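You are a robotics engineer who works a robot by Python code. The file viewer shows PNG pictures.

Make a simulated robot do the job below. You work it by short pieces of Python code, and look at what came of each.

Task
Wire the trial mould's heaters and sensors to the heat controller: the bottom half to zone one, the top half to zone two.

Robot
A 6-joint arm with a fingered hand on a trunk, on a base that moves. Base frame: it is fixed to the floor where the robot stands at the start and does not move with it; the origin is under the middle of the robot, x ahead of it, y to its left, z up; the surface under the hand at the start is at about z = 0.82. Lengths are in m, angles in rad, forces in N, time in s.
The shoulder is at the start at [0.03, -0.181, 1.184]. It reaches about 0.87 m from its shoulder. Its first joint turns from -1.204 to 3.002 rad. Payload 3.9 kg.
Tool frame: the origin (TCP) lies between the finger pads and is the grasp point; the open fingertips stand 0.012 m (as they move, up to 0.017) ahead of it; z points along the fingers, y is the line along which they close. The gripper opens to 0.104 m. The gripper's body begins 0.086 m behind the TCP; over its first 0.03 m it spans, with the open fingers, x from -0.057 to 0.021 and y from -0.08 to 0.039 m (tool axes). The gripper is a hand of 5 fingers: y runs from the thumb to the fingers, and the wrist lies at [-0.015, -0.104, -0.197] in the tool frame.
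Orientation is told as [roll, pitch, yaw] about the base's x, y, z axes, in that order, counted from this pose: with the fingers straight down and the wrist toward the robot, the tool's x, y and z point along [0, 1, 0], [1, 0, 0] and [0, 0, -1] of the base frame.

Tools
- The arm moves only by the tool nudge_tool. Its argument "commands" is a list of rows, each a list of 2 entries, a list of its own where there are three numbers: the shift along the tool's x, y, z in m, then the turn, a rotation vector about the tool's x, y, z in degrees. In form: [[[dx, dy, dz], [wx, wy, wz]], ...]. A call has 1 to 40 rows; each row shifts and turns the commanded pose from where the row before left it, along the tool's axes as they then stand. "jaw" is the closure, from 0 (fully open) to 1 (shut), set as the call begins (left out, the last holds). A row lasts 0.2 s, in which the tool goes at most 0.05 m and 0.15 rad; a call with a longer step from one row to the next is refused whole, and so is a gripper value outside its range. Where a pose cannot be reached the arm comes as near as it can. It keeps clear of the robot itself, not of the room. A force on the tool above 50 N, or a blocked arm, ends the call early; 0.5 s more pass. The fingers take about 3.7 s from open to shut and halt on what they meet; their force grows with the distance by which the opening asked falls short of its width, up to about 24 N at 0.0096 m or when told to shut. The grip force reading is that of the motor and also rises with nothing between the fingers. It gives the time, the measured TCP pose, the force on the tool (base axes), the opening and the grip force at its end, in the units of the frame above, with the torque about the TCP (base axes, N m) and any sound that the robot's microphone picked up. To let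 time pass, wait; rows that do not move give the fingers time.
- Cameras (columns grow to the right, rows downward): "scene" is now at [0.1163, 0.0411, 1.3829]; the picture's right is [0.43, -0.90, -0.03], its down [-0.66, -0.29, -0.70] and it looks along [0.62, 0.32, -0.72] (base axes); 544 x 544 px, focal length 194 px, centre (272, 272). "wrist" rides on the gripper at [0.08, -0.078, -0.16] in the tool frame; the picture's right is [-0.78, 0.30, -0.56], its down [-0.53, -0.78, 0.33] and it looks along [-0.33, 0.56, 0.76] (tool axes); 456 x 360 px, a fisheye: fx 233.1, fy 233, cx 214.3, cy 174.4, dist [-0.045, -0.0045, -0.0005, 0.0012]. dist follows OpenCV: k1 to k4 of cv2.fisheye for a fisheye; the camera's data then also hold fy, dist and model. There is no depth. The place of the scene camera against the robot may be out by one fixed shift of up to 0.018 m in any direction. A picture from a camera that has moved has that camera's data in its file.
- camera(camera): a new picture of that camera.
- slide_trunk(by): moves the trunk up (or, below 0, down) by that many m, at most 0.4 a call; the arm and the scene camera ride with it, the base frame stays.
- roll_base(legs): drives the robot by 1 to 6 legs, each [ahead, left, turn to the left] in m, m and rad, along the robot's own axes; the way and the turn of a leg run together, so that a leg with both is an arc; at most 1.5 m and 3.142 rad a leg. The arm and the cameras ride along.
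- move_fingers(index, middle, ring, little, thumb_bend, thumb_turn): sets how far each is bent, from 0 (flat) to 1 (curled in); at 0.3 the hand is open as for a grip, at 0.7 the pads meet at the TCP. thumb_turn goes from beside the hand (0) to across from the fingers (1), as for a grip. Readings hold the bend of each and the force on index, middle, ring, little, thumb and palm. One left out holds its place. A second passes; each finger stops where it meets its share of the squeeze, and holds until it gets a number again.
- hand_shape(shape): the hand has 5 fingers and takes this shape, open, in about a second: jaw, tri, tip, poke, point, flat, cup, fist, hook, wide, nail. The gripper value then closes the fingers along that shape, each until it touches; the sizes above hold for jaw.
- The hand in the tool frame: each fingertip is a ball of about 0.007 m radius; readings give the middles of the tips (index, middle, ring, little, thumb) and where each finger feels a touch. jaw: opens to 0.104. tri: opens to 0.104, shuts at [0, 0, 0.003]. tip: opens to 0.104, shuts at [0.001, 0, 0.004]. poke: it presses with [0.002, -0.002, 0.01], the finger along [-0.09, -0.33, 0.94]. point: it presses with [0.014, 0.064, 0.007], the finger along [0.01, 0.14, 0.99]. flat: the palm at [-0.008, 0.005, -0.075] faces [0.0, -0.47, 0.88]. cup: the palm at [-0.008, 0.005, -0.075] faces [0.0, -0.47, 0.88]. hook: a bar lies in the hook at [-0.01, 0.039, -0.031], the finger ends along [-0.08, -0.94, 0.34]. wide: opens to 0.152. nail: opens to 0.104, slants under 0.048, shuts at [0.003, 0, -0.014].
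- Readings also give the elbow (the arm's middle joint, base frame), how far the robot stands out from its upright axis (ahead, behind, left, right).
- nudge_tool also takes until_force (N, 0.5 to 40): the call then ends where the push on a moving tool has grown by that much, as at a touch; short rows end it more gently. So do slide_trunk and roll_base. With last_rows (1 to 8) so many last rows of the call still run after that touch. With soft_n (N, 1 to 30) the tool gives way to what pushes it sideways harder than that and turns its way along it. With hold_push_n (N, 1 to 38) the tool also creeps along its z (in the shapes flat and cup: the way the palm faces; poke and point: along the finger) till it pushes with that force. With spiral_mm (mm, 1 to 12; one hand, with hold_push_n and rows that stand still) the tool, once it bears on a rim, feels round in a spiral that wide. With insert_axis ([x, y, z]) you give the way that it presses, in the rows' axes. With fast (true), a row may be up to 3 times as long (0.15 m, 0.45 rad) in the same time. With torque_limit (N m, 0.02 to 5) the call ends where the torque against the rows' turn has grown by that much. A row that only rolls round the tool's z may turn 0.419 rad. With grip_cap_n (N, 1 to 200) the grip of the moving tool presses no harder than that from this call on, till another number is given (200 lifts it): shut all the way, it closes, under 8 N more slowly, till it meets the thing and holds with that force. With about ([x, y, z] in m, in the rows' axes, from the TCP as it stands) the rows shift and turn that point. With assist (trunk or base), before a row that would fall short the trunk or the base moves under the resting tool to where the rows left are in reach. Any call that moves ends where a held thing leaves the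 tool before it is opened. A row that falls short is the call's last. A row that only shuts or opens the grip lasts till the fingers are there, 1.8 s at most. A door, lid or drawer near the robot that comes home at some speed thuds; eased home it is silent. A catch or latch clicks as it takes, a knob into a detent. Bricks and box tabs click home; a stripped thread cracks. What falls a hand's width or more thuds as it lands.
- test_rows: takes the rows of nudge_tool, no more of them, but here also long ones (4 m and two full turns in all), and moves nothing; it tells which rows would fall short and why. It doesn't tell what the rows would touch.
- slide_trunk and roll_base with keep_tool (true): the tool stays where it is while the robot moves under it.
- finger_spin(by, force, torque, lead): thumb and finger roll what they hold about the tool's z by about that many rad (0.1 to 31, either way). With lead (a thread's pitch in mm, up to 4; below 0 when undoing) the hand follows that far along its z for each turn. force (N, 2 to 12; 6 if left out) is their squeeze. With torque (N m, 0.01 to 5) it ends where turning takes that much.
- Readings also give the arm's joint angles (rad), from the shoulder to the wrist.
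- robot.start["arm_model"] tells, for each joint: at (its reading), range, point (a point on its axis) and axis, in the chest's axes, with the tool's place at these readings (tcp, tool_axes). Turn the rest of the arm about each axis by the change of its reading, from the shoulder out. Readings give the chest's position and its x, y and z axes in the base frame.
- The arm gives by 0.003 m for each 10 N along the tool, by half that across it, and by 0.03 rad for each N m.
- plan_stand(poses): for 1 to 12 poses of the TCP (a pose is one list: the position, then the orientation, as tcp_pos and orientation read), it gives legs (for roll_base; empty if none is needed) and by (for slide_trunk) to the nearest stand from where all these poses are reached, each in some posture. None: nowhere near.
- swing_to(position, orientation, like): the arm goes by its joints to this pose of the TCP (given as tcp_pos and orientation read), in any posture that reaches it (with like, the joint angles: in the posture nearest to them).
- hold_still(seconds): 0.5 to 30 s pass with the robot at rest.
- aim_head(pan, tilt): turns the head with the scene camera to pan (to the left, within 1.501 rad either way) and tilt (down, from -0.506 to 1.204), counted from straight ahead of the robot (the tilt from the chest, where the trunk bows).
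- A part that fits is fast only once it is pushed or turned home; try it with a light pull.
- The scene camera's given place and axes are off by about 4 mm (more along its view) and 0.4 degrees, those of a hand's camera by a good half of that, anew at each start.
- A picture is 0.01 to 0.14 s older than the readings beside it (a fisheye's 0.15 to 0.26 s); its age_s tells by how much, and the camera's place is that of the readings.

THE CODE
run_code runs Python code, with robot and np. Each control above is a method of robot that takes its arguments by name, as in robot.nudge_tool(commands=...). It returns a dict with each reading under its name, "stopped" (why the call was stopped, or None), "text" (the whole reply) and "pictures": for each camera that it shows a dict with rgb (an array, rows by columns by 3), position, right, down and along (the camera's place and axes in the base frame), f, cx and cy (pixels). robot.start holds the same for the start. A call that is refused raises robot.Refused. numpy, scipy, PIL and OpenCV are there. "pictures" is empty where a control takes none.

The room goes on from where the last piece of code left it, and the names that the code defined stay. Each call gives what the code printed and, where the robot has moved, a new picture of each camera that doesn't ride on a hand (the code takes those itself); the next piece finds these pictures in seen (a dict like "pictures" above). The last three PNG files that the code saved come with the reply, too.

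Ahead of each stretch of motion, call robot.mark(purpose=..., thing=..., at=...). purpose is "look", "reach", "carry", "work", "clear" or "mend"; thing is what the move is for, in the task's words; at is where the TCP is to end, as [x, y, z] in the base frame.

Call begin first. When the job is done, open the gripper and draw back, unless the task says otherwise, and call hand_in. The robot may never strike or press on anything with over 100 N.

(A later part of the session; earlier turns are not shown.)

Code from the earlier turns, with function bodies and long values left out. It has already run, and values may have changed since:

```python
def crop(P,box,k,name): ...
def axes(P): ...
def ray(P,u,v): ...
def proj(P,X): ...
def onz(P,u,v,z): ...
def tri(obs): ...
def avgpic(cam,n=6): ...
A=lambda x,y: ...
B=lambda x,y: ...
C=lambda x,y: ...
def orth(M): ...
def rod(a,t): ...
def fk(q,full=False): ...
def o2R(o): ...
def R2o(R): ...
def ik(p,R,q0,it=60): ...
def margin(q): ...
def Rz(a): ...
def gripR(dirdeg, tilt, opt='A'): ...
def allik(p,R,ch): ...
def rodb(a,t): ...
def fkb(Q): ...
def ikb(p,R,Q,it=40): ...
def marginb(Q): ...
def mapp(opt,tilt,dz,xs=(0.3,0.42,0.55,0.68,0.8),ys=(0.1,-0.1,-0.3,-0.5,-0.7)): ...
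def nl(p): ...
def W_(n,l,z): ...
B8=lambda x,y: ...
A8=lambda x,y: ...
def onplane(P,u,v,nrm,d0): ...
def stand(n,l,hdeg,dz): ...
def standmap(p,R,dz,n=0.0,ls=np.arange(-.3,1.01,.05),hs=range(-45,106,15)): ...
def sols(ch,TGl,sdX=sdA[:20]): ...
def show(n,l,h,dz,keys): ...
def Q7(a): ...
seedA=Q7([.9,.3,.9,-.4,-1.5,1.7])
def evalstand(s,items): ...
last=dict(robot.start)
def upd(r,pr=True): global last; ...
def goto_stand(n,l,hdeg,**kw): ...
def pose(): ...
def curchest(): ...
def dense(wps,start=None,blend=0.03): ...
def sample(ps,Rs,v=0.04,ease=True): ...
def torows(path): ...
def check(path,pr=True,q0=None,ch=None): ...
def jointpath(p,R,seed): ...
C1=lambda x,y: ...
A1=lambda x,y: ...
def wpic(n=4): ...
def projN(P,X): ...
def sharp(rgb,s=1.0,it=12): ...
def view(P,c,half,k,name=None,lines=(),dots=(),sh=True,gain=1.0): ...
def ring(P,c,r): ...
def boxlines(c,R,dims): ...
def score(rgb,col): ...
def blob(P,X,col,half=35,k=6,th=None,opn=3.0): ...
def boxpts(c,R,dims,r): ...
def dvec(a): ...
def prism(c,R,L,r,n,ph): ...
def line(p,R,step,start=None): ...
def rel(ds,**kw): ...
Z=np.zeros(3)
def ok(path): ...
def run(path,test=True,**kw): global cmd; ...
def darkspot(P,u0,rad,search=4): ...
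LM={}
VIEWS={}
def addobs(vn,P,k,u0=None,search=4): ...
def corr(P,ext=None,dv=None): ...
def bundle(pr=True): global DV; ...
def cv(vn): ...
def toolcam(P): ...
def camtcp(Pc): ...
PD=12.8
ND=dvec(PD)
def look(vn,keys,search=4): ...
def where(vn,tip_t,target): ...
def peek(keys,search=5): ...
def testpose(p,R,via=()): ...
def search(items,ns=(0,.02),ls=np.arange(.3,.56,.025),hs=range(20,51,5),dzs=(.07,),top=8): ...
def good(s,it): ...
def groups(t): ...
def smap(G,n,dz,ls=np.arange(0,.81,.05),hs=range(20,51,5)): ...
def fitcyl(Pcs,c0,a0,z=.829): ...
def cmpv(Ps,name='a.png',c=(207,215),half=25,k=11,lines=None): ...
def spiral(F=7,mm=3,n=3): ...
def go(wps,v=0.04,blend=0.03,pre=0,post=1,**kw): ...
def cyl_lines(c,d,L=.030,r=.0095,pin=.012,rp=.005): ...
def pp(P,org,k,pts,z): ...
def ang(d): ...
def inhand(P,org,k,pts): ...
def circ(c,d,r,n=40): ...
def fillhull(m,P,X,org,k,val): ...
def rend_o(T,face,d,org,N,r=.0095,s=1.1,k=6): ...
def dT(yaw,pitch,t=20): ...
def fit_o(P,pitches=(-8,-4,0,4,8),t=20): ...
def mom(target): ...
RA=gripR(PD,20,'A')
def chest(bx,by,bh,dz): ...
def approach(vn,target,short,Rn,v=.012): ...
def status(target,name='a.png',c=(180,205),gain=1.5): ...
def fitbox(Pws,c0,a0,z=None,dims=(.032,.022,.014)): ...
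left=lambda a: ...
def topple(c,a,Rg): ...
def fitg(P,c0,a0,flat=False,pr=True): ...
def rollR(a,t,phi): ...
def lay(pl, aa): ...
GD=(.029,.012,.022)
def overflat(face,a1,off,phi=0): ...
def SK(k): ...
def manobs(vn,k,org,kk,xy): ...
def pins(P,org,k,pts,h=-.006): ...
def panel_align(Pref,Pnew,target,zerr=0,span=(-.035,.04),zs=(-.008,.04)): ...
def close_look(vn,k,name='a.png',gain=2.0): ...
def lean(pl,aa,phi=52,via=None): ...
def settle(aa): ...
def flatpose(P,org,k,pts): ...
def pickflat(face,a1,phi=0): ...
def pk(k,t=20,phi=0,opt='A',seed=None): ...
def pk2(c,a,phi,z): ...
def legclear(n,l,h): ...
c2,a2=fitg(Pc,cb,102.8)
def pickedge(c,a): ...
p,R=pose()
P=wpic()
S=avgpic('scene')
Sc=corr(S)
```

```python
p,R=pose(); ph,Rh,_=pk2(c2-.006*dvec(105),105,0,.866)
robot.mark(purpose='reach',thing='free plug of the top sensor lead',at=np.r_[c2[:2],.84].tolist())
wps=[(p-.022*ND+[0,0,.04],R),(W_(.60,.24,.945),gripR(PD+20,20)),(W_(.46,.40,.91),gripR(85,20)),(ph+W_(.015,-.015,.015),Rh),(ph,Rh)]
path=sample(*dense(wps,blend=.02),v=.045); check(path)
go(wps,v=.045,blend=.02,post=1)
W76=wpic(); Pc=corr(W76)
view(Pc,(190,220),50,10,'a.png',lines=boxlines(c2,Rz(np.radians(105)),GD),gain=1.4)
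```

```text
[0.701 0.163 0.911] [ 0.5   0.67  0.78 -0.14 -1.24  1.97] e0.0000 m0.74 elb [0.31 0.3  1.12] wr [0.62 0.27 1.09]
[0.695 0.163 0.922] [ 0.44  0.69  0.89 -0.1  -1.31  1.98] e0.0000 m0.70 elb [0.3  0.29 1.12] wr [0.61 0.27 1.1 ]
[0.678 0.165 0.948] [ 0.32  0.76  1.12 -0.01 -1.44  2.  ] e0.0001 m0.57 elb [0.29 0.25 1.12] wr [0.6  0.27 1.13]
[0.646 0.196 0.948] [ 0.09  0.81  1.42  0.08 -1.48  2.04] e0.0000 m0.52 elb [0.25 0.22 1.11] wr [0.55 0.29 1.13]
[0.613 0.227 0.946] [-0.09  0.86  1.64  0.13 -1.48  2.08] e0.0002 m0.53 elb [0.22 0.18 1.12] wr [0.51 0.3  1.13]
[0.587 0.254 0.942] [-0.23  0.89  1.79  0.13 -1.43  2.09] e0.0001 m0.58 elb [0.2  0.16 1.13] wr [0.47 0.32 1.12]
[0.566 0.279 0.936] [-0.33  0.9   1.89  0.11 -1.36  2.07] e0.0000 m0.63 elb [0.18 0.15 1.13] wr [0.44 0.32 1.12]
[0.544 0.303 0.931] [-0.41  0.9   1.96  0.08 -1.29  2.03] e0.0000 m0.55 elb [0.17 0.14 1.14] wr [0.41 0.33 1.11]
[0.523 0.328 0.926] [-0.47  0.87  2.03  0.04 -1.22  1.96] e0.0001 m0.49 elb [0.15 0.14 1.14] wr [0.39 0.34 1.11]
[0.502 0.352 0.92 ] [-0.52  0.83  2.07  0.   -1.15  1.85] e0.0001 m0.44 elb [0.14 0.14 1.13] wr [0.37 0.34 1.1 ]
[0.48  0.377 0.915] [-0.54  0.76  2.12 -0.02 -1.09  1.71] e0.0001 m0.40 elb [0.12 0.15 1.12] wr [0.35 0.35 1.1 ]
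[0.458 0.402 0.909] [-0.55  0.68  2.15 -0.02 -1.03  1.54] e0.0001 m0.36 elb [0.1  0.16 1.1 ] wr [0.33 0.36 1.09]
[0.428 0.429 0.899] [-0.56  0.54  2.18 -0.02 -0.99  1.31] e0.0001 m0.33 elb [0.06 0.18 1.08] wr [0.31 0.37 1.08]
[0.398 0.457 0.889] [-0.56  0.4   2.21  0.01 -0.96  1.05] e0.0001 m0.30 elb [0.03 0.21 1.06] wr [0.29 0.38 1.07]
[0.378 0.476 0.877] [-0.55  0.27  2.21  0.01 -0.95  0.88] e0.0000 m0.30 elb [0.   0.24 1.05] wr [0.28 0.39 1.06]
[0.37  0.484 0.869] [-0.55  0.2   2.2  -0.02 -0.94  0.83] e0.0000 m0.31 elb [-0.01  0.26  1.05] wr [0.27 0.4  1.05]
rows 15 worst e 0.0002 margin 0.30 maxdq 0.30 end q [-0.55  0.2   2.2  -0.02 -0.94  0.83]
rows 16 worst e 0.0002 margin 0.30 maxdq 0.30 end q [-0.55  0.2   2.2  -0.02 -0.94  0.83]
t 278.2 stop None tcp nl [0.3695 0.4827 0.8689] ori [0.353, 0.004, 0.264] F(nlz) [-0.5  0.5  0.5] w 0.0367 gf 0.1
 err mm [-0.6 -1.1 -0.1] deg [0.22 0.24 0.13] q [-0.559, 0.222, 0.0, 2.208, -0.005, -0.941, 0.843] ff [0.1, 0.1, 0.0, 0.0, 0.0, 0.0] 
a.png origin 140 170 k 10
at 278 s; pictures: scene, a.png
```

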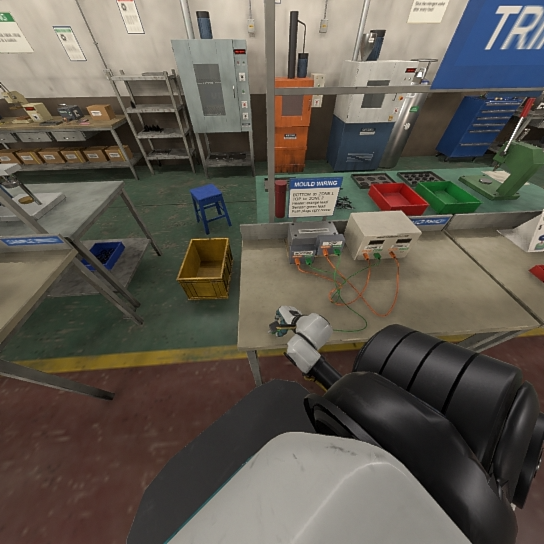

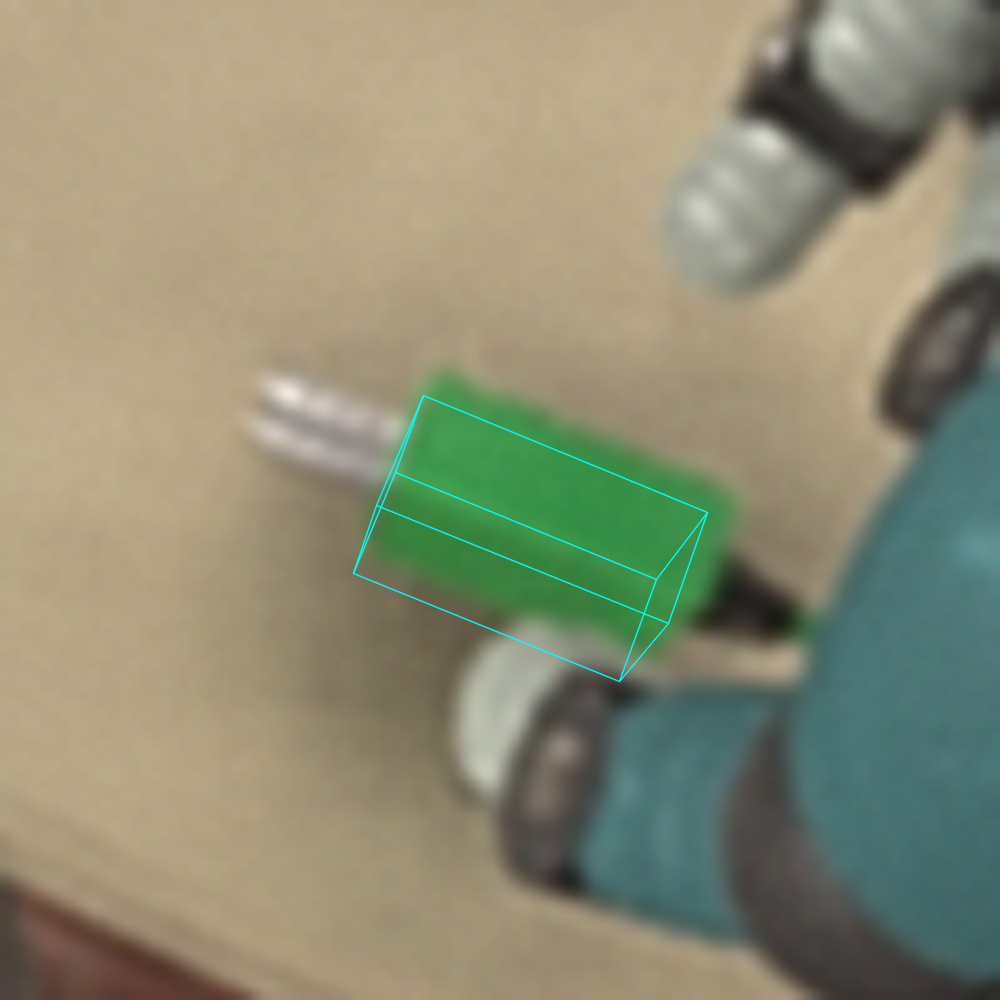

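```python
c3,a3=fitg(Pc,c2,105)
assert np.linalg.norm(c3-c2)<.006 and abs(a3-105)<6
W77=pickedge(c3,(a3+105)/2)
```

```text
fit [0.3719 0.4905 0.831 ] 105.67528366958436 rms 0.54
rows 4 worst e 0.0002 margin 0.32 maxdq 0.03 end q [-0.52  0.17  2.1  -0.02 -0.87  0.8 ]
t 279.5 stop None tcp nl [0.3715 0.486  0.8435] ori [0.346, -0.004, 0.263] F(nlz) [-0.4  0.2  0.4] w 0.0215 gf 0.1
 err mm [-1.5 -1.6  2.7] deg [-0.17 -0.23 -0.27] q [-0.529, 0.169, 0.0, 2.114, -0.031, -0.873, 0.803] ff [0.0, 0.1, 0.1, 0.1, 0.1, 0.0] 
[-1.  -0.1  1.5]
t 280.9 stop None tcp nl [0.3742 0.4879 0.8422] ori [0.344, -0.004, 0.265] F(nlz) [ 0.8 -0.3 -0.2] w 0.0104 gf 24.3
 err mm [ 2.   1.9 -0.3] deg [-0.11 -0.    0.11] q [-0.524, 0.169, 0.0, 2.107, -0.031, -0.871, 0.801] ff [20.5, 0.0, 0.0, 0.0, 20.6, 0.0] meanF [-0.  -0.1  0.2]
[[0.0014, 0.0059, 0.0032], None, None, None, [-0.001, -0.0075, 0.002]] [[0.0013, 0.0087, 0.0026], [-0.0092, -0.0041, -0.0503], [-0.0251, -0.0073, -0.0598], [-0.0358, -0.0079, -0.0651], [-0.0023, -0.0123, 0.0021]]
b.png origin 145 160 k 10
at 281 s; pictures: scene, b.png
```

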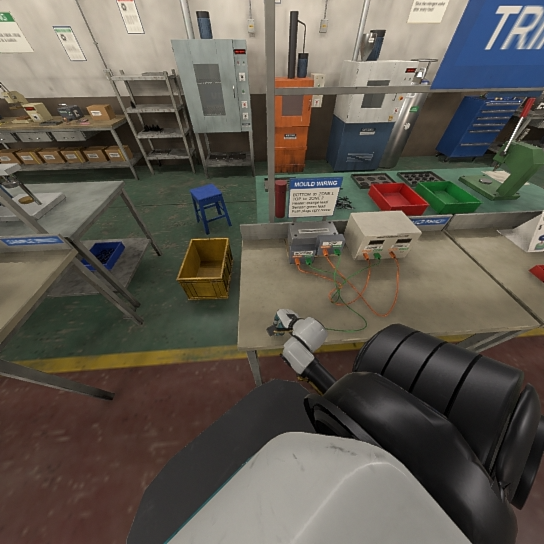

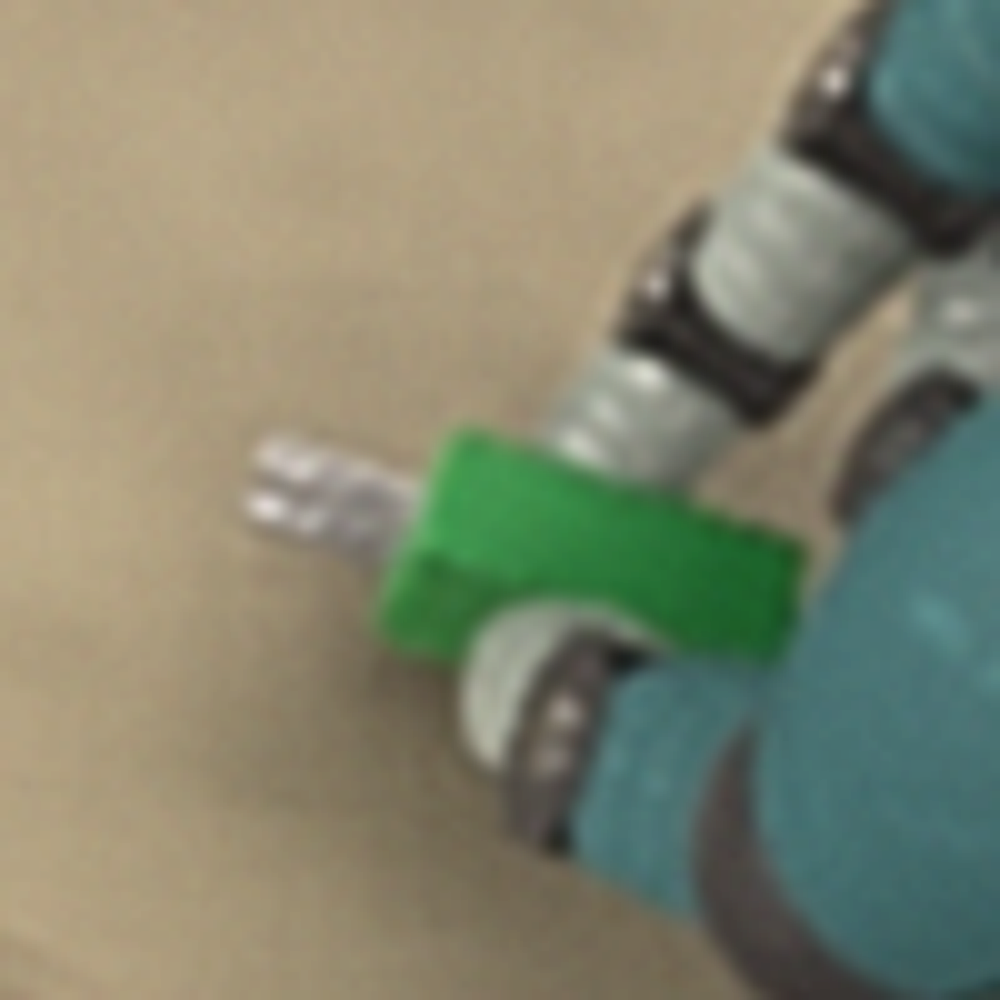

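```python
pl=W_(.42,.478,0); aa=103
robot.mark(purpose='work',thing='lay the green sensor plug flat so its pins lie side by side',at=np.r_[pl[:2],.838].tolist())
r=lean(pl,aa,52); print(last['touch'])
P=wpic(); view(corr(P),(195,210),50,10,'b.png',gain=1.4)
if r['stopped'] and last['touch'][0] is not None and last['touch'][4] is not None:
    pc_=settle(aa); print(last['touch'])
    W78=wpic(); view(corr(W78),(195,210),50,10,'a.png',gain=1.4)
```

```text
rows 9 worst e 0.0001 margin 0.30 maxdq 0.15 end q [ 0.08  0.5   1.6   0.86 -1.7   0.88]
t 283.9 stop None tcp nl [0.4212 0.4764 0.8418] ori [0.361, 0.912, 0.244] F(nlz) [ 0.2 -1.1  0. ] w 0.009 gf 23.8
 err mm [-1.3  0.2  0.1] deg [0.42 0.25 0.44] q [0.066, 0.506, 0.0, 1.618, 0.873, -1.702, 0.881] ff [21.6, 0.0, 0.0, 0.0, 21.6, 0.0] 
t 285.3 stop stopped in row 4: the force on the tool changed by as much as was asked; the commanded pose now lies on the row's line, as far along as the tool got tcp nl [0.4232 0.4761 0.8368] ori [0.348, 0.905, 0.222] F(nlz) [-0.6 -0.8 -0.2] w 0.0084 gf 23.8
 err mm [ 0.7 -0.1  3.1] deg [-0.04 -0.15 -0.23] q [0.065, 0.499, 0.0, 1.613, 0.855, -1.693, 0.883] ff [21.8, 0.0, 0.0, 0.0, 22.1, 0.0] 
 !! stopped in row 4: the force on the tool changed by as much as was asked; the commanded pose now lies on the row's line, as far along as the tool got
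[[0.0007, 0.0057, 0.0037], None, None, None, [0.0017, -0.0057, 0.0025]]
b.png origin 145 160 k 10
t 287.1 stop None tcp nl [0.4226 0.4764 0.8396] ori [0.348, 0.905, 0.222] F(nlz) [-0.2 -0.9  2.2] w 0.0177 gf 0.0
 err mm [-0.6  0.4 -0.7] deg [0. 0. 0.] q [0.061, 0.504, 0.0, 1.627, 0.862, -1.7, 0.894] ff [1.9, 0.0, 0.0, 0.1, 0.0, 0.1] 
t 288.8 stop None tcp nl [0.4298 0.4766 0.8402] ori [0.352, 0.418, 0.234] F(nlz) [-0.2 -0.4  0.2] w 0.0174 gf 0.1
 err mm [-2.5  0.6  2.1] deg [ 0.15 -0.05  0.34] q [-0.208, 0.475, 0.0, 1.93, 0.51, -1.311, 0.906] ff [0.0, 0.0, 0.0, 0.1, 0.0, 0.0] 
[[-0.0053, 0.0208, 0.0048], None, None, None, None]
a.png origin 145 160 k 10
at 289 s; pictures: scene, b.png, a.png
```

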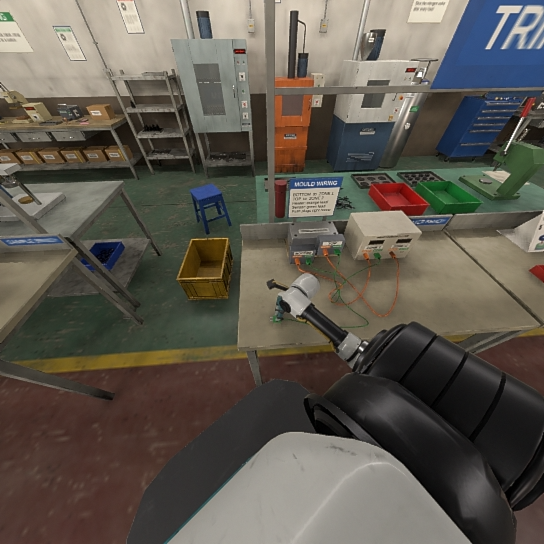

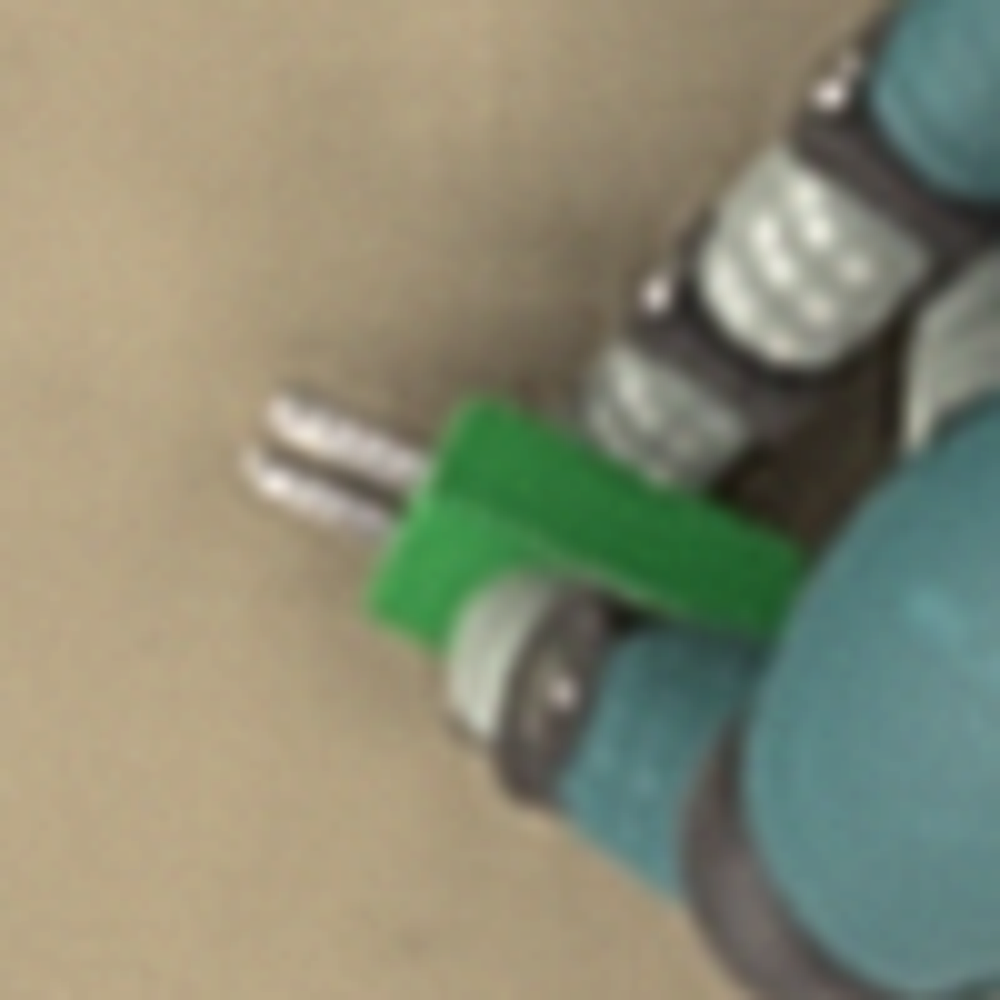

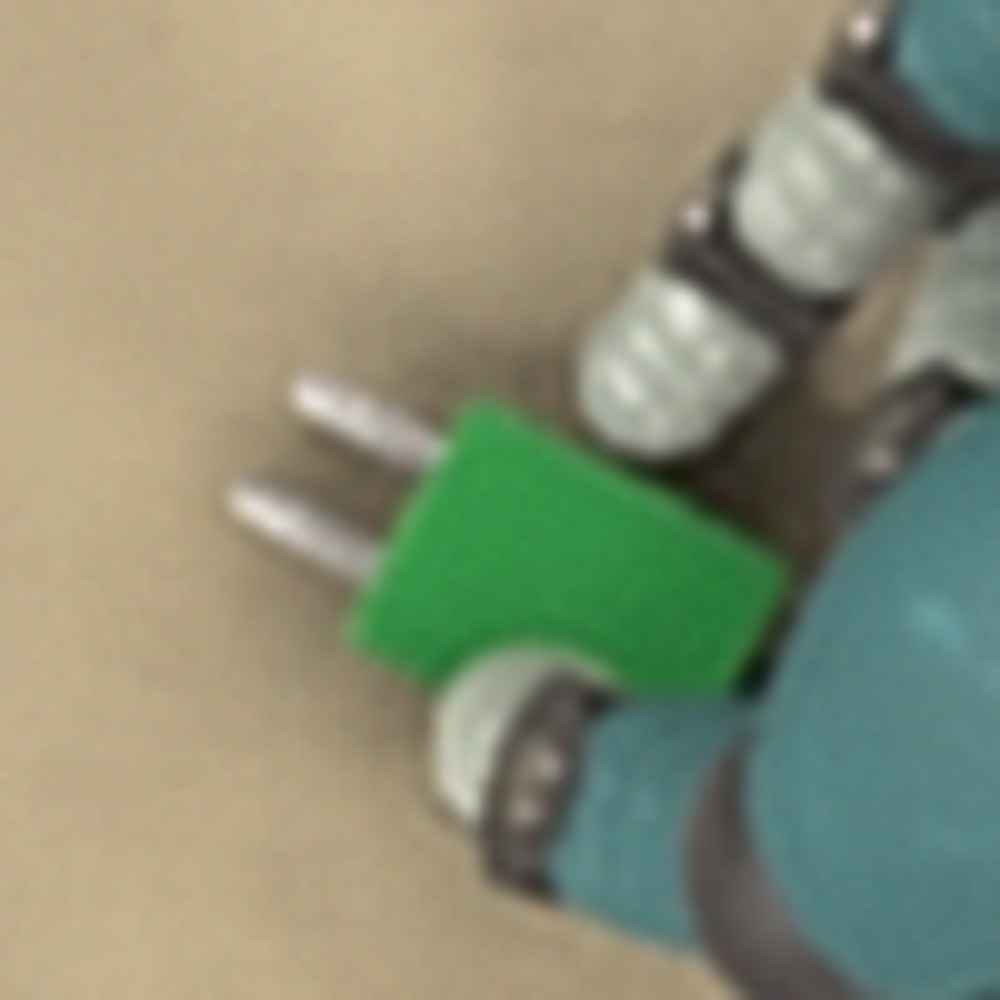

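```python
face,a1=flatpose(corr(W78),(145,160),10,[(478,390),(792,570),(345,640)])
W79=pickflat(face,a1)
it=[(SK('z2s')-d*ND+[0,0,.007],RA,seedA) for d in (.008,.10)]+[(SK('z2s')-.04*ND+[0,0,.055],RA,seedA),(SK('z2s')-.12*ND+W_(0,.03,.05),RA,seedA),(SK('z2s')-.15*ND+W_(0,0,.12),RA,seedA)]
o=search(it,ns=(-.03,0,.02,.04),ls=np.arange(.1,.36,.03),hs=range(30,50,4),dzs=(.15,),top=25)
```

```text
L 0.03129024430213916 W 0.024474160992884332 96.72711009664962 [0.4248 0.4939 0.832 ]
t 291.1 stop None tcp nl [0.4235 0.4703 0.8472] ori [0.339, 0.005, 0.118] F(nlz) [ 0.6  0.3 -1. ] w 0.033 gf 0.0
 err mm [ 0.4 -0.7 -0.8] deg [-0.54  0.35  0.04] q [-0.426, 0.267, 0.0, 2.028, -0.066, -0.934, 1.016] ff [0.0, 0.1, 0.0, 0.1, 0.1, 0.1] 
t 292.4 stop None tcp nl [0.4244 0.4711 0.8318] ori [0.354, -0.002, 0.118] F(nlz) [-0.4 -0.8  2.2] w 0.0361 gf 0.1
 err mm [ 1.4  0.1 -0.2] deg [ 0.27 -0.15  0.03] q [-0.422, 0.251, 0.0, 1.974, -0.079, -0.871, 1.018] ff [1.4, 0.1, 0.0, 0.0, 0.1, 0.0] 
t 293.7 stop None tcp nl [0.4219 0.4709 0.8328] ori [0.354, -0.002, 0.116] F(nlz) [-1.9  0.3  5.8] w 0.02 gf 24.3
 err mm [-0.8 -0.1  2.8] deg [ 0.   -0.   -0.11] q [-0.428, 0.248, 0.0, 1.977, -0.08, -0.867, 1.018] ff [18.3, 0.0, 0.1, 0.0, 23.4, 0.0] meanF [-0.7 -0.3  4.6]
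[[0.0043, 0.0086, 0.0041], None, None, None, [0.0, -0.0171, 0.0052]] [[0.0053, 0.0131, 0.0043], [-0.0071, -0.0039, -0.0504], [-0.0252, -0.0068, -0.0579], [-0.0353, -0.0082, -0.0639], [0.0007, -0.0199, 0.0026]]
b.png origin 145 160 k 10
1.53 (0.04, 0.25, 30, 0.15) m 0.31 sv 0.055 eb 0.55
1.32 (0.02, 0.22, 34, 0.15) m 0.26 sv 0.052 eb 0.56
1.28 (0.04, 0.22, 34, 0.15) m 0.26 sv 0.052 eb 0.58
1.23 (0.04, 0.22, 30, 0.15) m 0.25 sv 0.063 eb 0.47
1.21 (0.04, 0.28, 30, 0.15) m 0.39 sv 0.042 eb 0.62
1.20 (0.02, 0.25, 34, 0.15) m 0.35 sv 0.042 eb 0.62
1.17 (0.02, 0.19, 30, 0.15) m 0.23 sv 0.046 eb 0.42
1.12 (0, 0.19, 38, 0.15) m 0.22 sv 0.048 eb 0.57
1.11 (0, 0.22, 38, 0.15) m 0.31 sv 0.039 eb 0.63
1.07 (0.02, 0.19, 38, 0.15) m 0.21 sv 0.050 eb 0.59
1.06 (0.02, 0.22, 30, 0.15) m 0.27 sv 0.037 eb 0.49
1.05 (0.02, 0.16, 30, 0.15) m 0.21 sv 0.052 eb 0.36
1.03 (0.02, 0.19, 34, 0.15) m 0.21 sv 0.059 eb 0.48
1.02 (0.04, 0.19, 30, 0.15) m 0.20 sv 0.069 eb 0.40
1.02 (0.04, 0.19, 38, 0.15) m 0.22 sv 0.036 eb 0.61
0.99 (0.02, 0.13, 30, 0.15) m 0.20 sv 0.055 eb 0.29
0.99 (0, 0.16, 34, 0.15) m 0.20 sv 0.039 eb 0.44
0.98 (0.02, 0.1, 30, 0.15) m 0.20 sv 0.056 eb 0.23
0.98 (-0.03, 0.16, 46, 0.15) m 0.26 sv 0.034 eb 0.68
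0.96 (0.04, 0.25, 34, 0.15) m 0.37 sv 0.034 eb 0.64
0.91 (0.04, 0.19, 34, 0.15) m 0.18 sv 0.067 eb 0.49
0.90 (0.04, 0.16, 30, 0.15) m 0.18 sv 0.073 eb 0.33
0.90 (0.02, 0.16, 42, 0.15) m 0.18 sv 0.035 eb 0.62
0.89 (0, 0.13, 34, 0.15) m 0.18 sv 0.043 eb 0.38
0.89 (0, 0.16, 42, 0.15) m 0.18 sv 0.049 eb 0.60
at 294 s; pictures: scene, b.png
```

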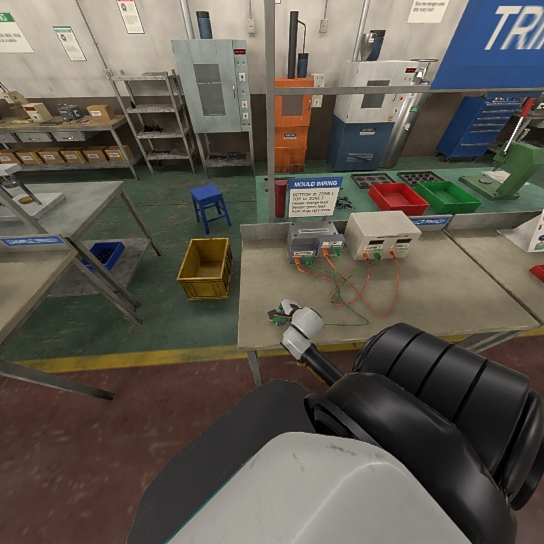

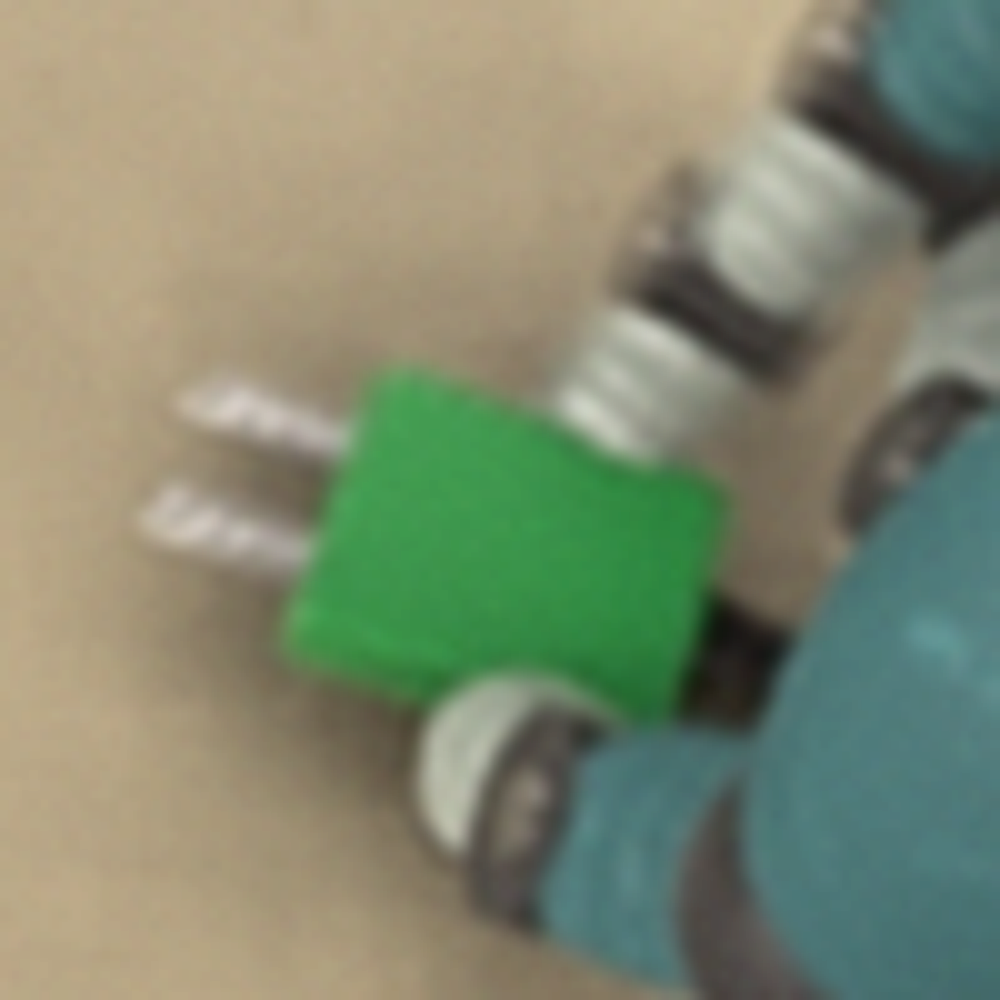

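```python
ST2=(.04,.25,30,.15)
cp1,cR1=stand(*ST2); cp0,cR0=curchest()
ph=W_(.55,-.10,.925); Rh=gripR(PD+12,20)
p_pre=cp0+cR0@cR1.T@(ph-cp1); R_pre=cR0@cR1.T@Rh; print(nl(p_pre),ang(R_pre[:,0]))
x,y,h=last['robot x, y, heading']; D=Rz(-h)@(W_(.04,.25,0)-[x,y,0]); th=np.radians(30)-h
v=np.linalg.solve(np.array([[np.sin(th),-(1-np.cos(th))],[1-np.cos(th),np.sin(th)]])/th,D[:2])
hl=Rz(-h)@(p_pre-[x,y,0]); mn=9
for s in np.linspace(.05,1,10):
    t=th*s; d=np.array([[np.sin(t),-(1-np.cos(t))],[1-np.cos(t),np.sin(t)]])/th@v; b=np.array([x,y,0])+Rz(h)@np.r_[d,0]
    lc=legclear(*nl(b)[:2],np.degrees(h+t)); mn=min(mn,np.abs(lc).max()); print(nl(b)[:2],lc,nl(b+Rz(h+t)@hl))
assert mn>.34
p,R=pose()
robot.mark(purpose='carry',thing='top sensor lead plug to the zone 2 sensor socket',at=(SK('z2s')-.02*ND+[0,0,.007]).tolist())
go([(p+W_(.008,-.005,.04),R),(p_pre,R_pre)],v=.035,blend=.02,post=0)
if last['stopped'] is None:
    goto_stand(*ST2[:3]); print(last['touch'])
P=wpic(); view(corr(P),(190,190),150,3,'a.png',gain=1.3)
```

```text
[0.5554 0.3465 0.9242] 40.651663143875204
[-0.0218  0.53  ] [ 0.3499 -0.16  ] [0.5579 0.3242 0.9242]
[-0.0114  0.4998] [ 0.3604 -0.1183] [0.5621 0.2772 0.9242]
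[-0.0017  0.4693] [ 0.3696 -0.0763] [0.565  0.23   0.9242]
[0.007  0.4386] [ 0.3777 -0.0341] [0.5664 0.1828 0.9242]
[0.0148 0.4076] [0.3845 0.0084] [0.5665 0.1355 0.9242]
[0.0216 0.3764] [0.39  0.051] [0.5652 0.0883 0.9242]
[0.0276 0.345 ] [0.3943 0.0938] [0.5625 0.0411 0.9242]
[0.0327 0.3135] [0.3974 0.1367] [ 0.5584 -0.006   0.9242]
[0.0368 0.2818] [0.3992 0.1797] [ 0.553  -0.0529  0.9242]
[0.04 0.25] [0.3997 0.2226] [ 0.5462 -0.0997  0.9242]
rows 11 worst e 0.0001 margin 0.44 maxdq 0.13 end q [-0.08  0.51  1.82 -0.19 -1.54  1.86]
t 297.3 stop None tcp nl [0.5555 0.3468 0.9208] ori [0.353, 0.003, -0.86] F(nlz) [ 0.1  0.1 -0.1] w 0.0181 gf 10.6
 err mm [ 0.1  0.3 -3.4] deg [ 0.12 -0.14  0.03] q [-0.089, 0.506, 0.0, 1.833, -0.195, -1.536, 1.868] ff [10.2, 0.0, 0.0, 0.0, 10.1, 0.0] 
t 300.5 stop None tcp nl [ 0.5404 -0.0896  0.9192] ori [0.353, 0.003, -1.137] F(nlz) [ 0.6 -0.4  0.4] w 0.0177 gf 10.8
stand [0.0283 0.2605 0.    ] 30.02298846485514
[[0.0013, 0.0092, 0.0047], None, None, None, [0.0014, -0.0156, 0.0032]]
a.png origin 40 40 k 3
at 301 s; pictures: scene, a.png
```

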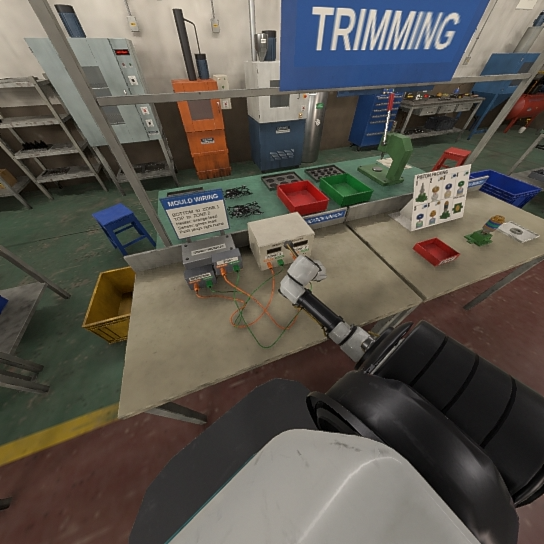

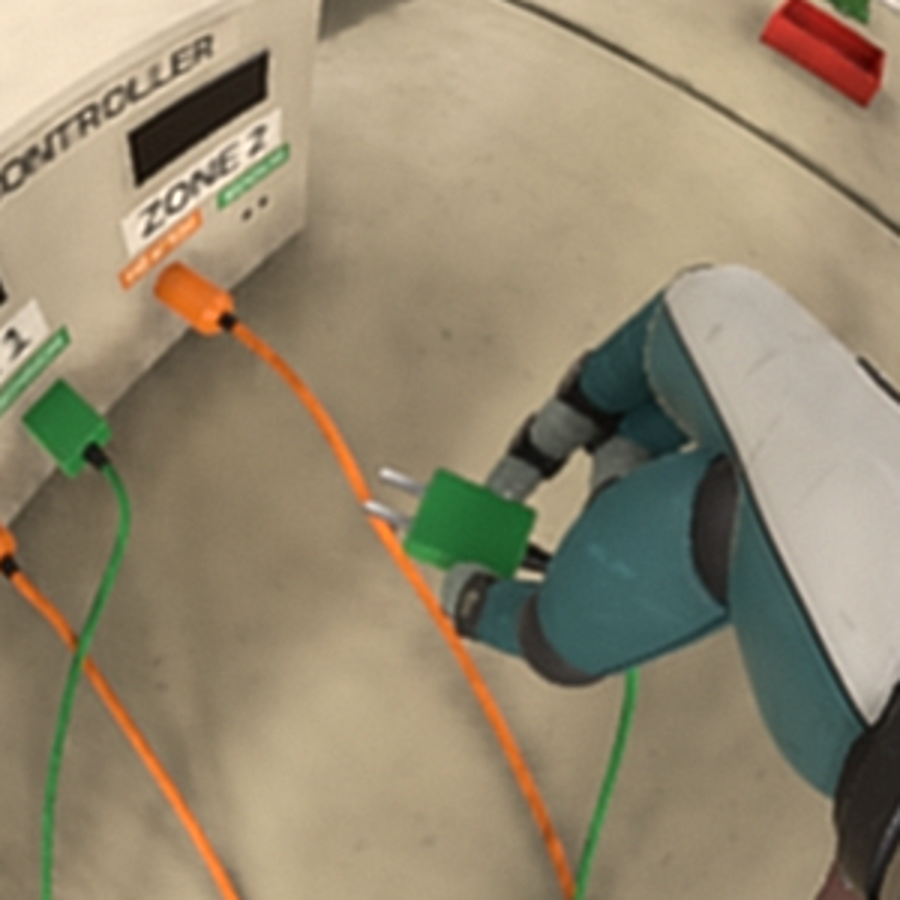

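```python
W80=look('W80',['z2s1','z2s2']); print(nl(SK('z2s')))
view(corr(W80),SK('z2s'),25,16,'a.png',dots=[LM['z2s1'],LM['z2s2']],gain=1.3)
tgt=SK('z2s')-.08*ND+W_(0,-.003,.007)
wps=[(W_(.59,-.17,.89),RA),(tgt-.015*ND,RA),(tgt,RA)]
path=sample(*dense(wps+[(tgt+.073*ND,RA)],blend=.02),v=.02); check(path); print(ok(path))
```

```text
W80 z2s1 [122.4 111.7] d [-0.7 -0. ] q0.35
   W80 z2s2 [127.7 107.3] d [-0.9 -0.1] q0.34
rms px 0.08 max 0.53 ew [1.629  2.3912 1.6734 1.0345 2.2322 2.9411] sd [0.24 0.24 0.21 0.42 0.32 0.32] es [-0.1777 -1.4316  6.2197 -0.1228 -5.8967 -2.5655]
[ 0.7123 -0.1775  0.8639]
a.png origin 101 85 k 16
[ 0.54  -0.09   0.919] [-0.08  0.49  1.82 -0.2  -1.53  1.86] e0.0000 m0.48 elb [ 0.14 -0.06  1.04] wr [ 0.44 -0.    1.1 ]
[ 0.543 -0.095  0.917] [-0.07  0.5   1.8  -0.2  -1.52  1.87] e0.0001 m0.48 elb [ 0.14 -0.07  1.05] wr [ 0.44 -0.01  1.1 ]
[ 0.55  -0.106  0.913] [-0.05  0.52  1.75 -0.19 -1.51  1.89] e0.0000 m0.50 elb [ 0.15 -0.07  1.05] wr [ 0.45 -0.02  1.09]
[ 0.56  -0.122  0.907] [-0.02  0.53  1.67 -0.18 -1.49  1.92] e0.0000 m0.52 elb [ 0.16 -0.07  1.05] wr [ 0.47 -0.03  1.09]
[ 0.57  -0.138  0.901] [ 0.02  0.54  1.59 -0.17 -1.47  1.94] e0.0000 m0.54 elb [ 0.17 -0.07  1.05] wr [ 0.48 -0.04  1.08]
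[ 0.581 -0.155  0.896] [ 0.07  0.55  1.5  -0.17 -1.44  1.95] e0.0000 m0.56 elb [ 0.19 -0.07  1.06] wr [ 0.5  -0.05  1.08]
[ 0.592 -0.169  0.889] [ 0.12  0.55  1.4  -0.17 -1.41  1.96] e0.0000 m0.60 elb [ 0.2  -0.06  1.06] wr [ 0.51 -0.06  1.07]
[ 0.607 -0.176  0.878] [ 0.19  0.53  1.28 -0.2  -1.34  1.95] e0.0000 m0.66 elb [ 0.22 -0.05  1.06] wr [ 0.53 -0.07  1.06]
[ 0.625 -0.179  0.871] [ 0.27  0.51  1.15 -0.22 -1.28  1.93] e0.0000 m0.72 elb [ 0.24 -0.04  1.07] wr [ 0.55 -0.07  1.05]
[ 0.645 -0.18   0.871] [ 0.36  0.49  1.03 -0.26 -1.24  1.91] e0.0000 m0.77 elb [ 0.26 -0.03  1.07] wr [ 0.57 -0.07  1.05]
[ 0.665 -0.18   0.871] [ 0.46  0.47  0.89 -0.29 -1.18  1.9 ] e0.0000 m0.83 elb [ 0.28 -0.01  1.09] wr [ 0.59 -0.07  1.05]
[ 0.685 -0.18   0.871] [ 0.57  0.45  0.72 -0.34 -1.1   1.9 ] e0.0001 m0.69 elb [ 0.31 -0.    1.1 ] wr [ 0.6  -0.07  1.05]
[ 0.699 -0.18   0.871] [ 0.66  0.44  0.57 -0.39 -1.03  1.91] e0.0001 m0.54 elb [0.33 0.01 1.12] wr [ 0.62 -0.07  1.05]
[ 0.705 -0.18   0.871] [ 0.71  0.43  0.49 -0.41 -1.    1.92] e0.0000 m0.45 elb [0.34 0.01 1.13] wr [ 0.62 -0.07  1.05]
rows 13 worst e 0.0001 margin 0.45 maxdq 0.17 end q [ 0.71  0.43  0.49 -0.41 -1.    1.92]
True
at 301 s; pictures: scene, a.png
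```

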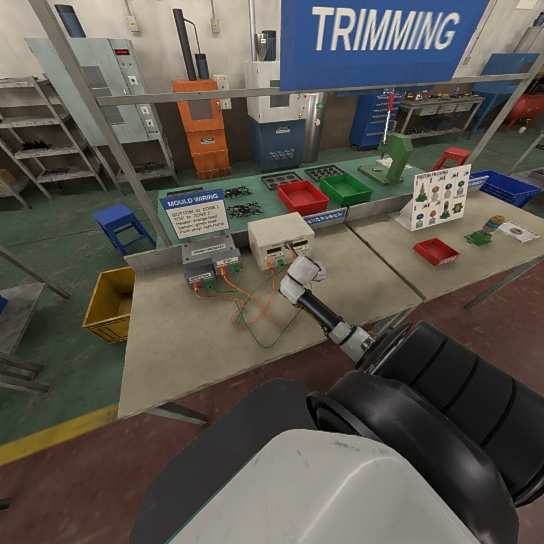

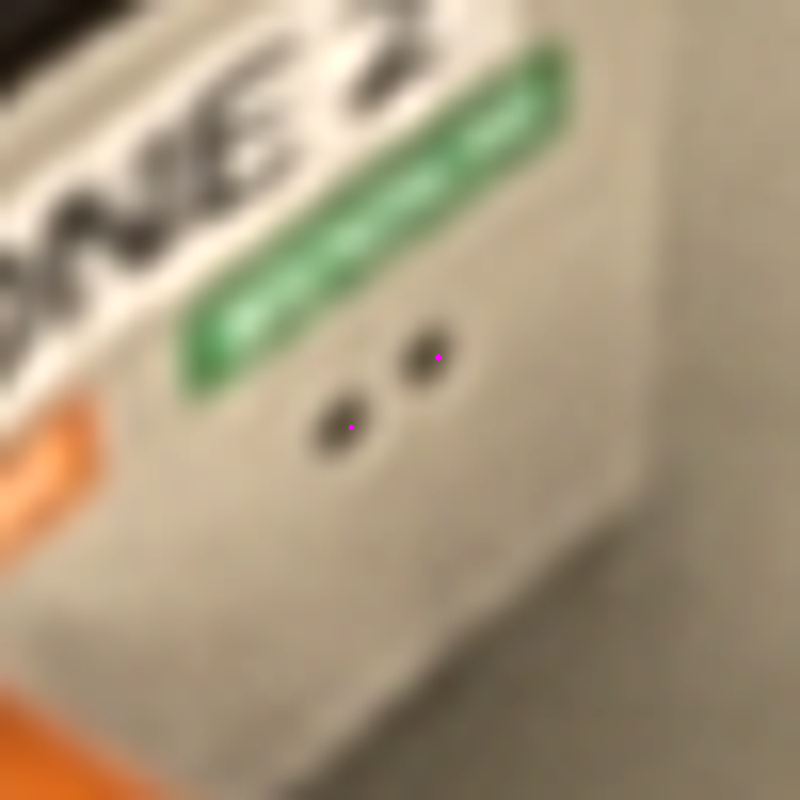

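```python
go(wps,v=.03,blend=.02,post=2); print(last['touch'])
W81=wpic(8); VIEWS['W81']=W81
view(corr(W81),(120,183),25,18,'a.png',gain=1.5)
view(corr(W81),(195,210),50,10,'b.png',gain=1.5)
print((proj(corr(W81),LM['z2s1'])-[95,158])*18,(proj(corr(W81),LM['z2s2'])-[95,158])*18)
```

```text
rows 9 worst e 0.0002 margin 0.48 maxdq 0.17 end q [ 0.3   0.5   1.11 -0.24 -1.27  1.92]
t 303.3 stop None tcp nl [ 0.6333 -0.1797  0.8722] ori [0.349, -0.001, -1.348] F(nlz) [ 0.1 -1.  -0.2] w 0.018 gf 10.8
 err mm [ 1.  -0.2  1.3] deg [-0.06  0.   -0.03] q [0.291, 0.51, 0.0, 1.136, -0.225, -1.281, 1.922] ff [10.5, 0.0, 0.1, 0.1, 10.4, 0.0] meanF [ 0.3 -0.  -0.2]
[[0.001, 0.0102, 0.0045], None, None, None, [0.0008, -0.0151, 0.0023]]
a.png origin 95 158 k 18
b.png origin 145 160 k 10
[411.2878 581.9013] [516.8142 400.4552]
at 303 s; pictures: scene, a.png, b.png
```

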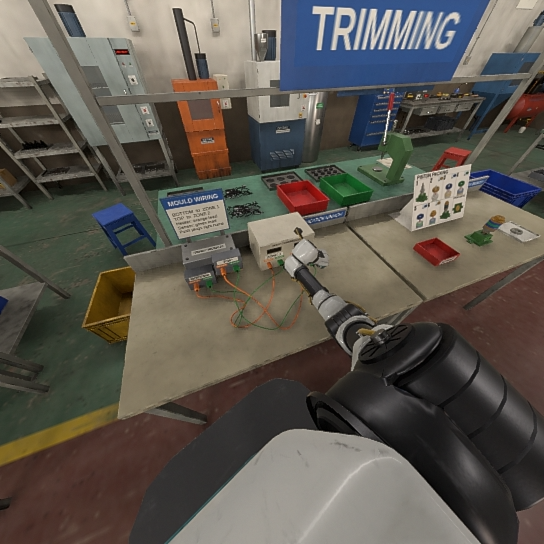

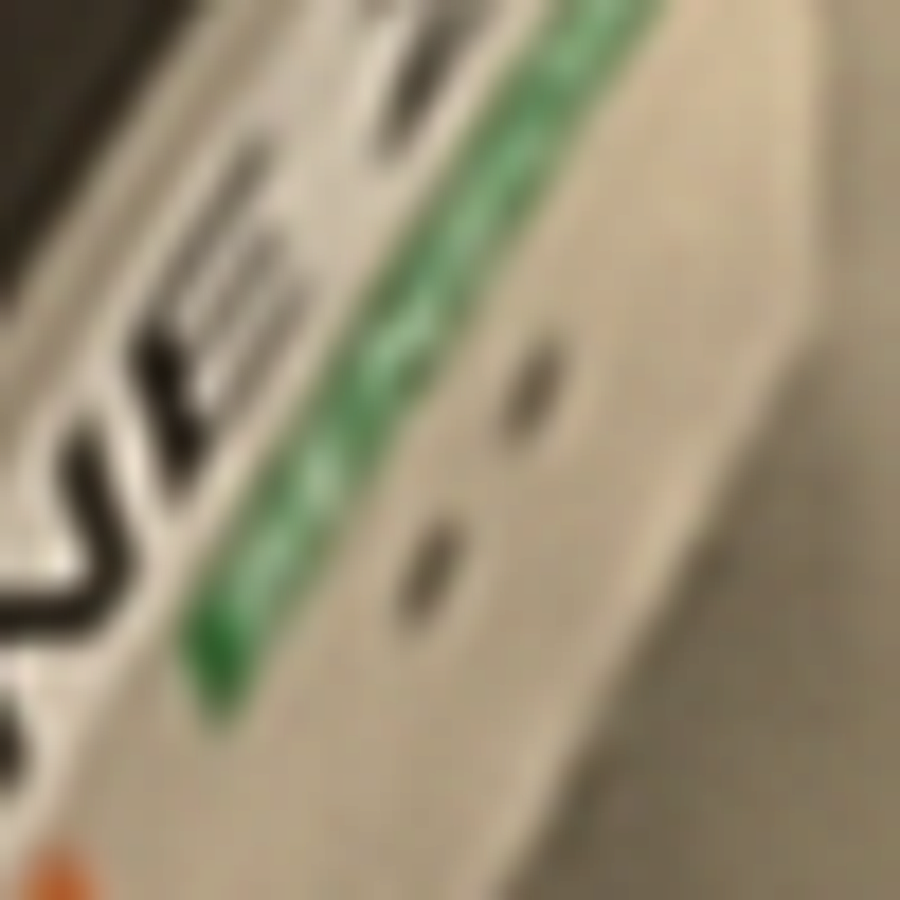

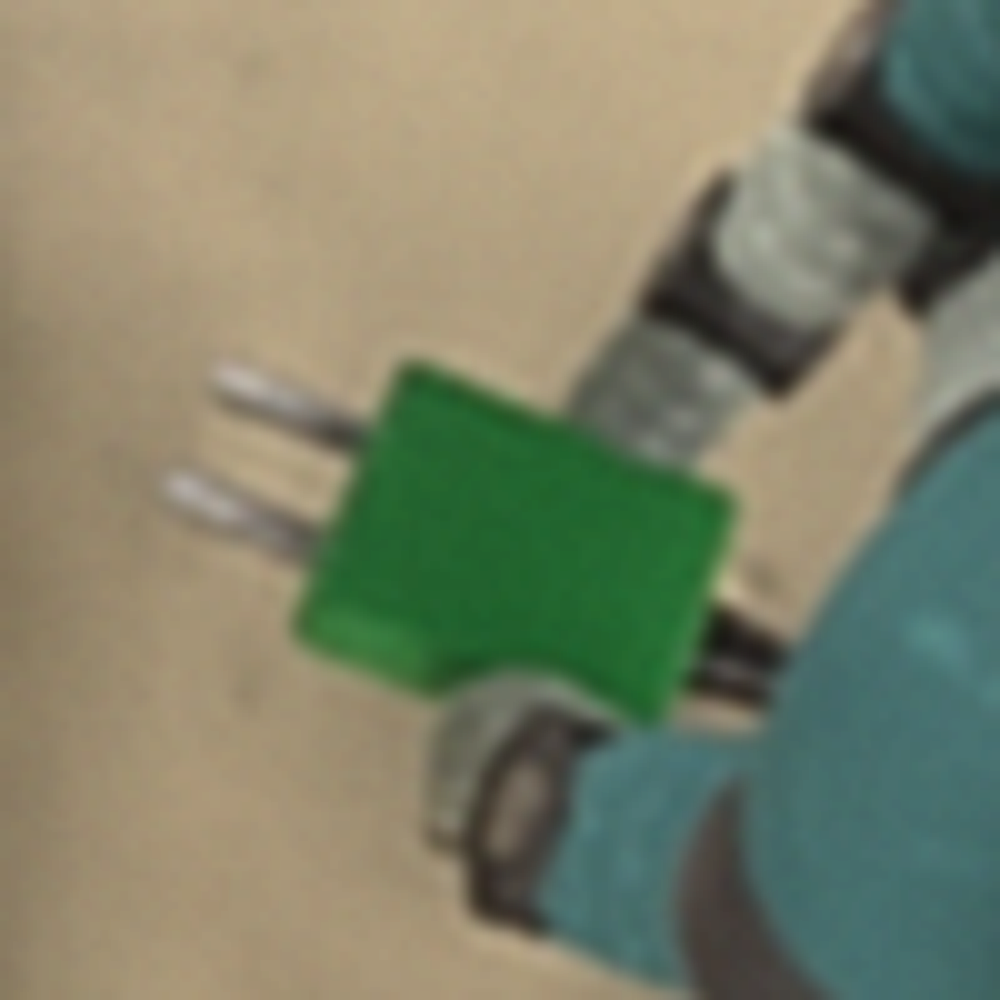

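```python
manobs('W81','z2s1',(95,158),18,(429,574)); manobs('W81','z2s2',(95,158),18,(533,391)); bundle(False); print(nl(SK('z2s')))
tip_t,yw=pins(W81,(145,160),10,[(213,372),(162,483),(790,683)],h=-.0066)
approach('W81',SK('z2s')+[0,0,.0005],.007,gripR(PD+yw,20,'A'))
W82,e=close_look('W81','z2s',gain=1.6)
```

```text
rms px 0.08 max 0.53 ew [1.5638 2.3869 1.6071 0.9041 2.3108 3.1702] sd [0.24 0.24 0.21 0.41 0.32 0.31] es [-0.1279 -1.4123  6.0494 -0.1283 -5.9115 -2.4479]
[ 0.7123 -0.1777  0.8638]
tip [ 0.0334 -0.0033  0.0192] spacing 0.01130634331764364 yaw 0.803011612590136
rows 7 worst e 0.0001 margin 0.74 maxdq 0.07 end q [ 0.46  0.47  0.89 -0.28 -1.17  1.89]
t 304.8 stop None tcp nl [ 0.6684 -0.1798  0.87  ] ori [0.346, 0.001, -1.33] F(nlz) [ 0.2 -0.7 -1.1] w 0.018 gf 10.6
 err mm [ 0.9  0.9 -0.7] deg [0.06 0.18 0.19] q [0.45, 0.478, 0.0, 0.911, -0.278, -1.176, 1.878] ff [10.4, 0.0, 0.0, 0.1, 10.5, 0.0] meanF [-0.  -0.3 -0.4]
align [-0.9683  0.0004 -0.0024]
cam [-6.4  1.  -0.5] read [-5.9  1.4 -0.6] aligned [-6.  -1.4 -0.5]
a.png origin 140 170 k 14
at 305 s; pictures: scene, a.png
```

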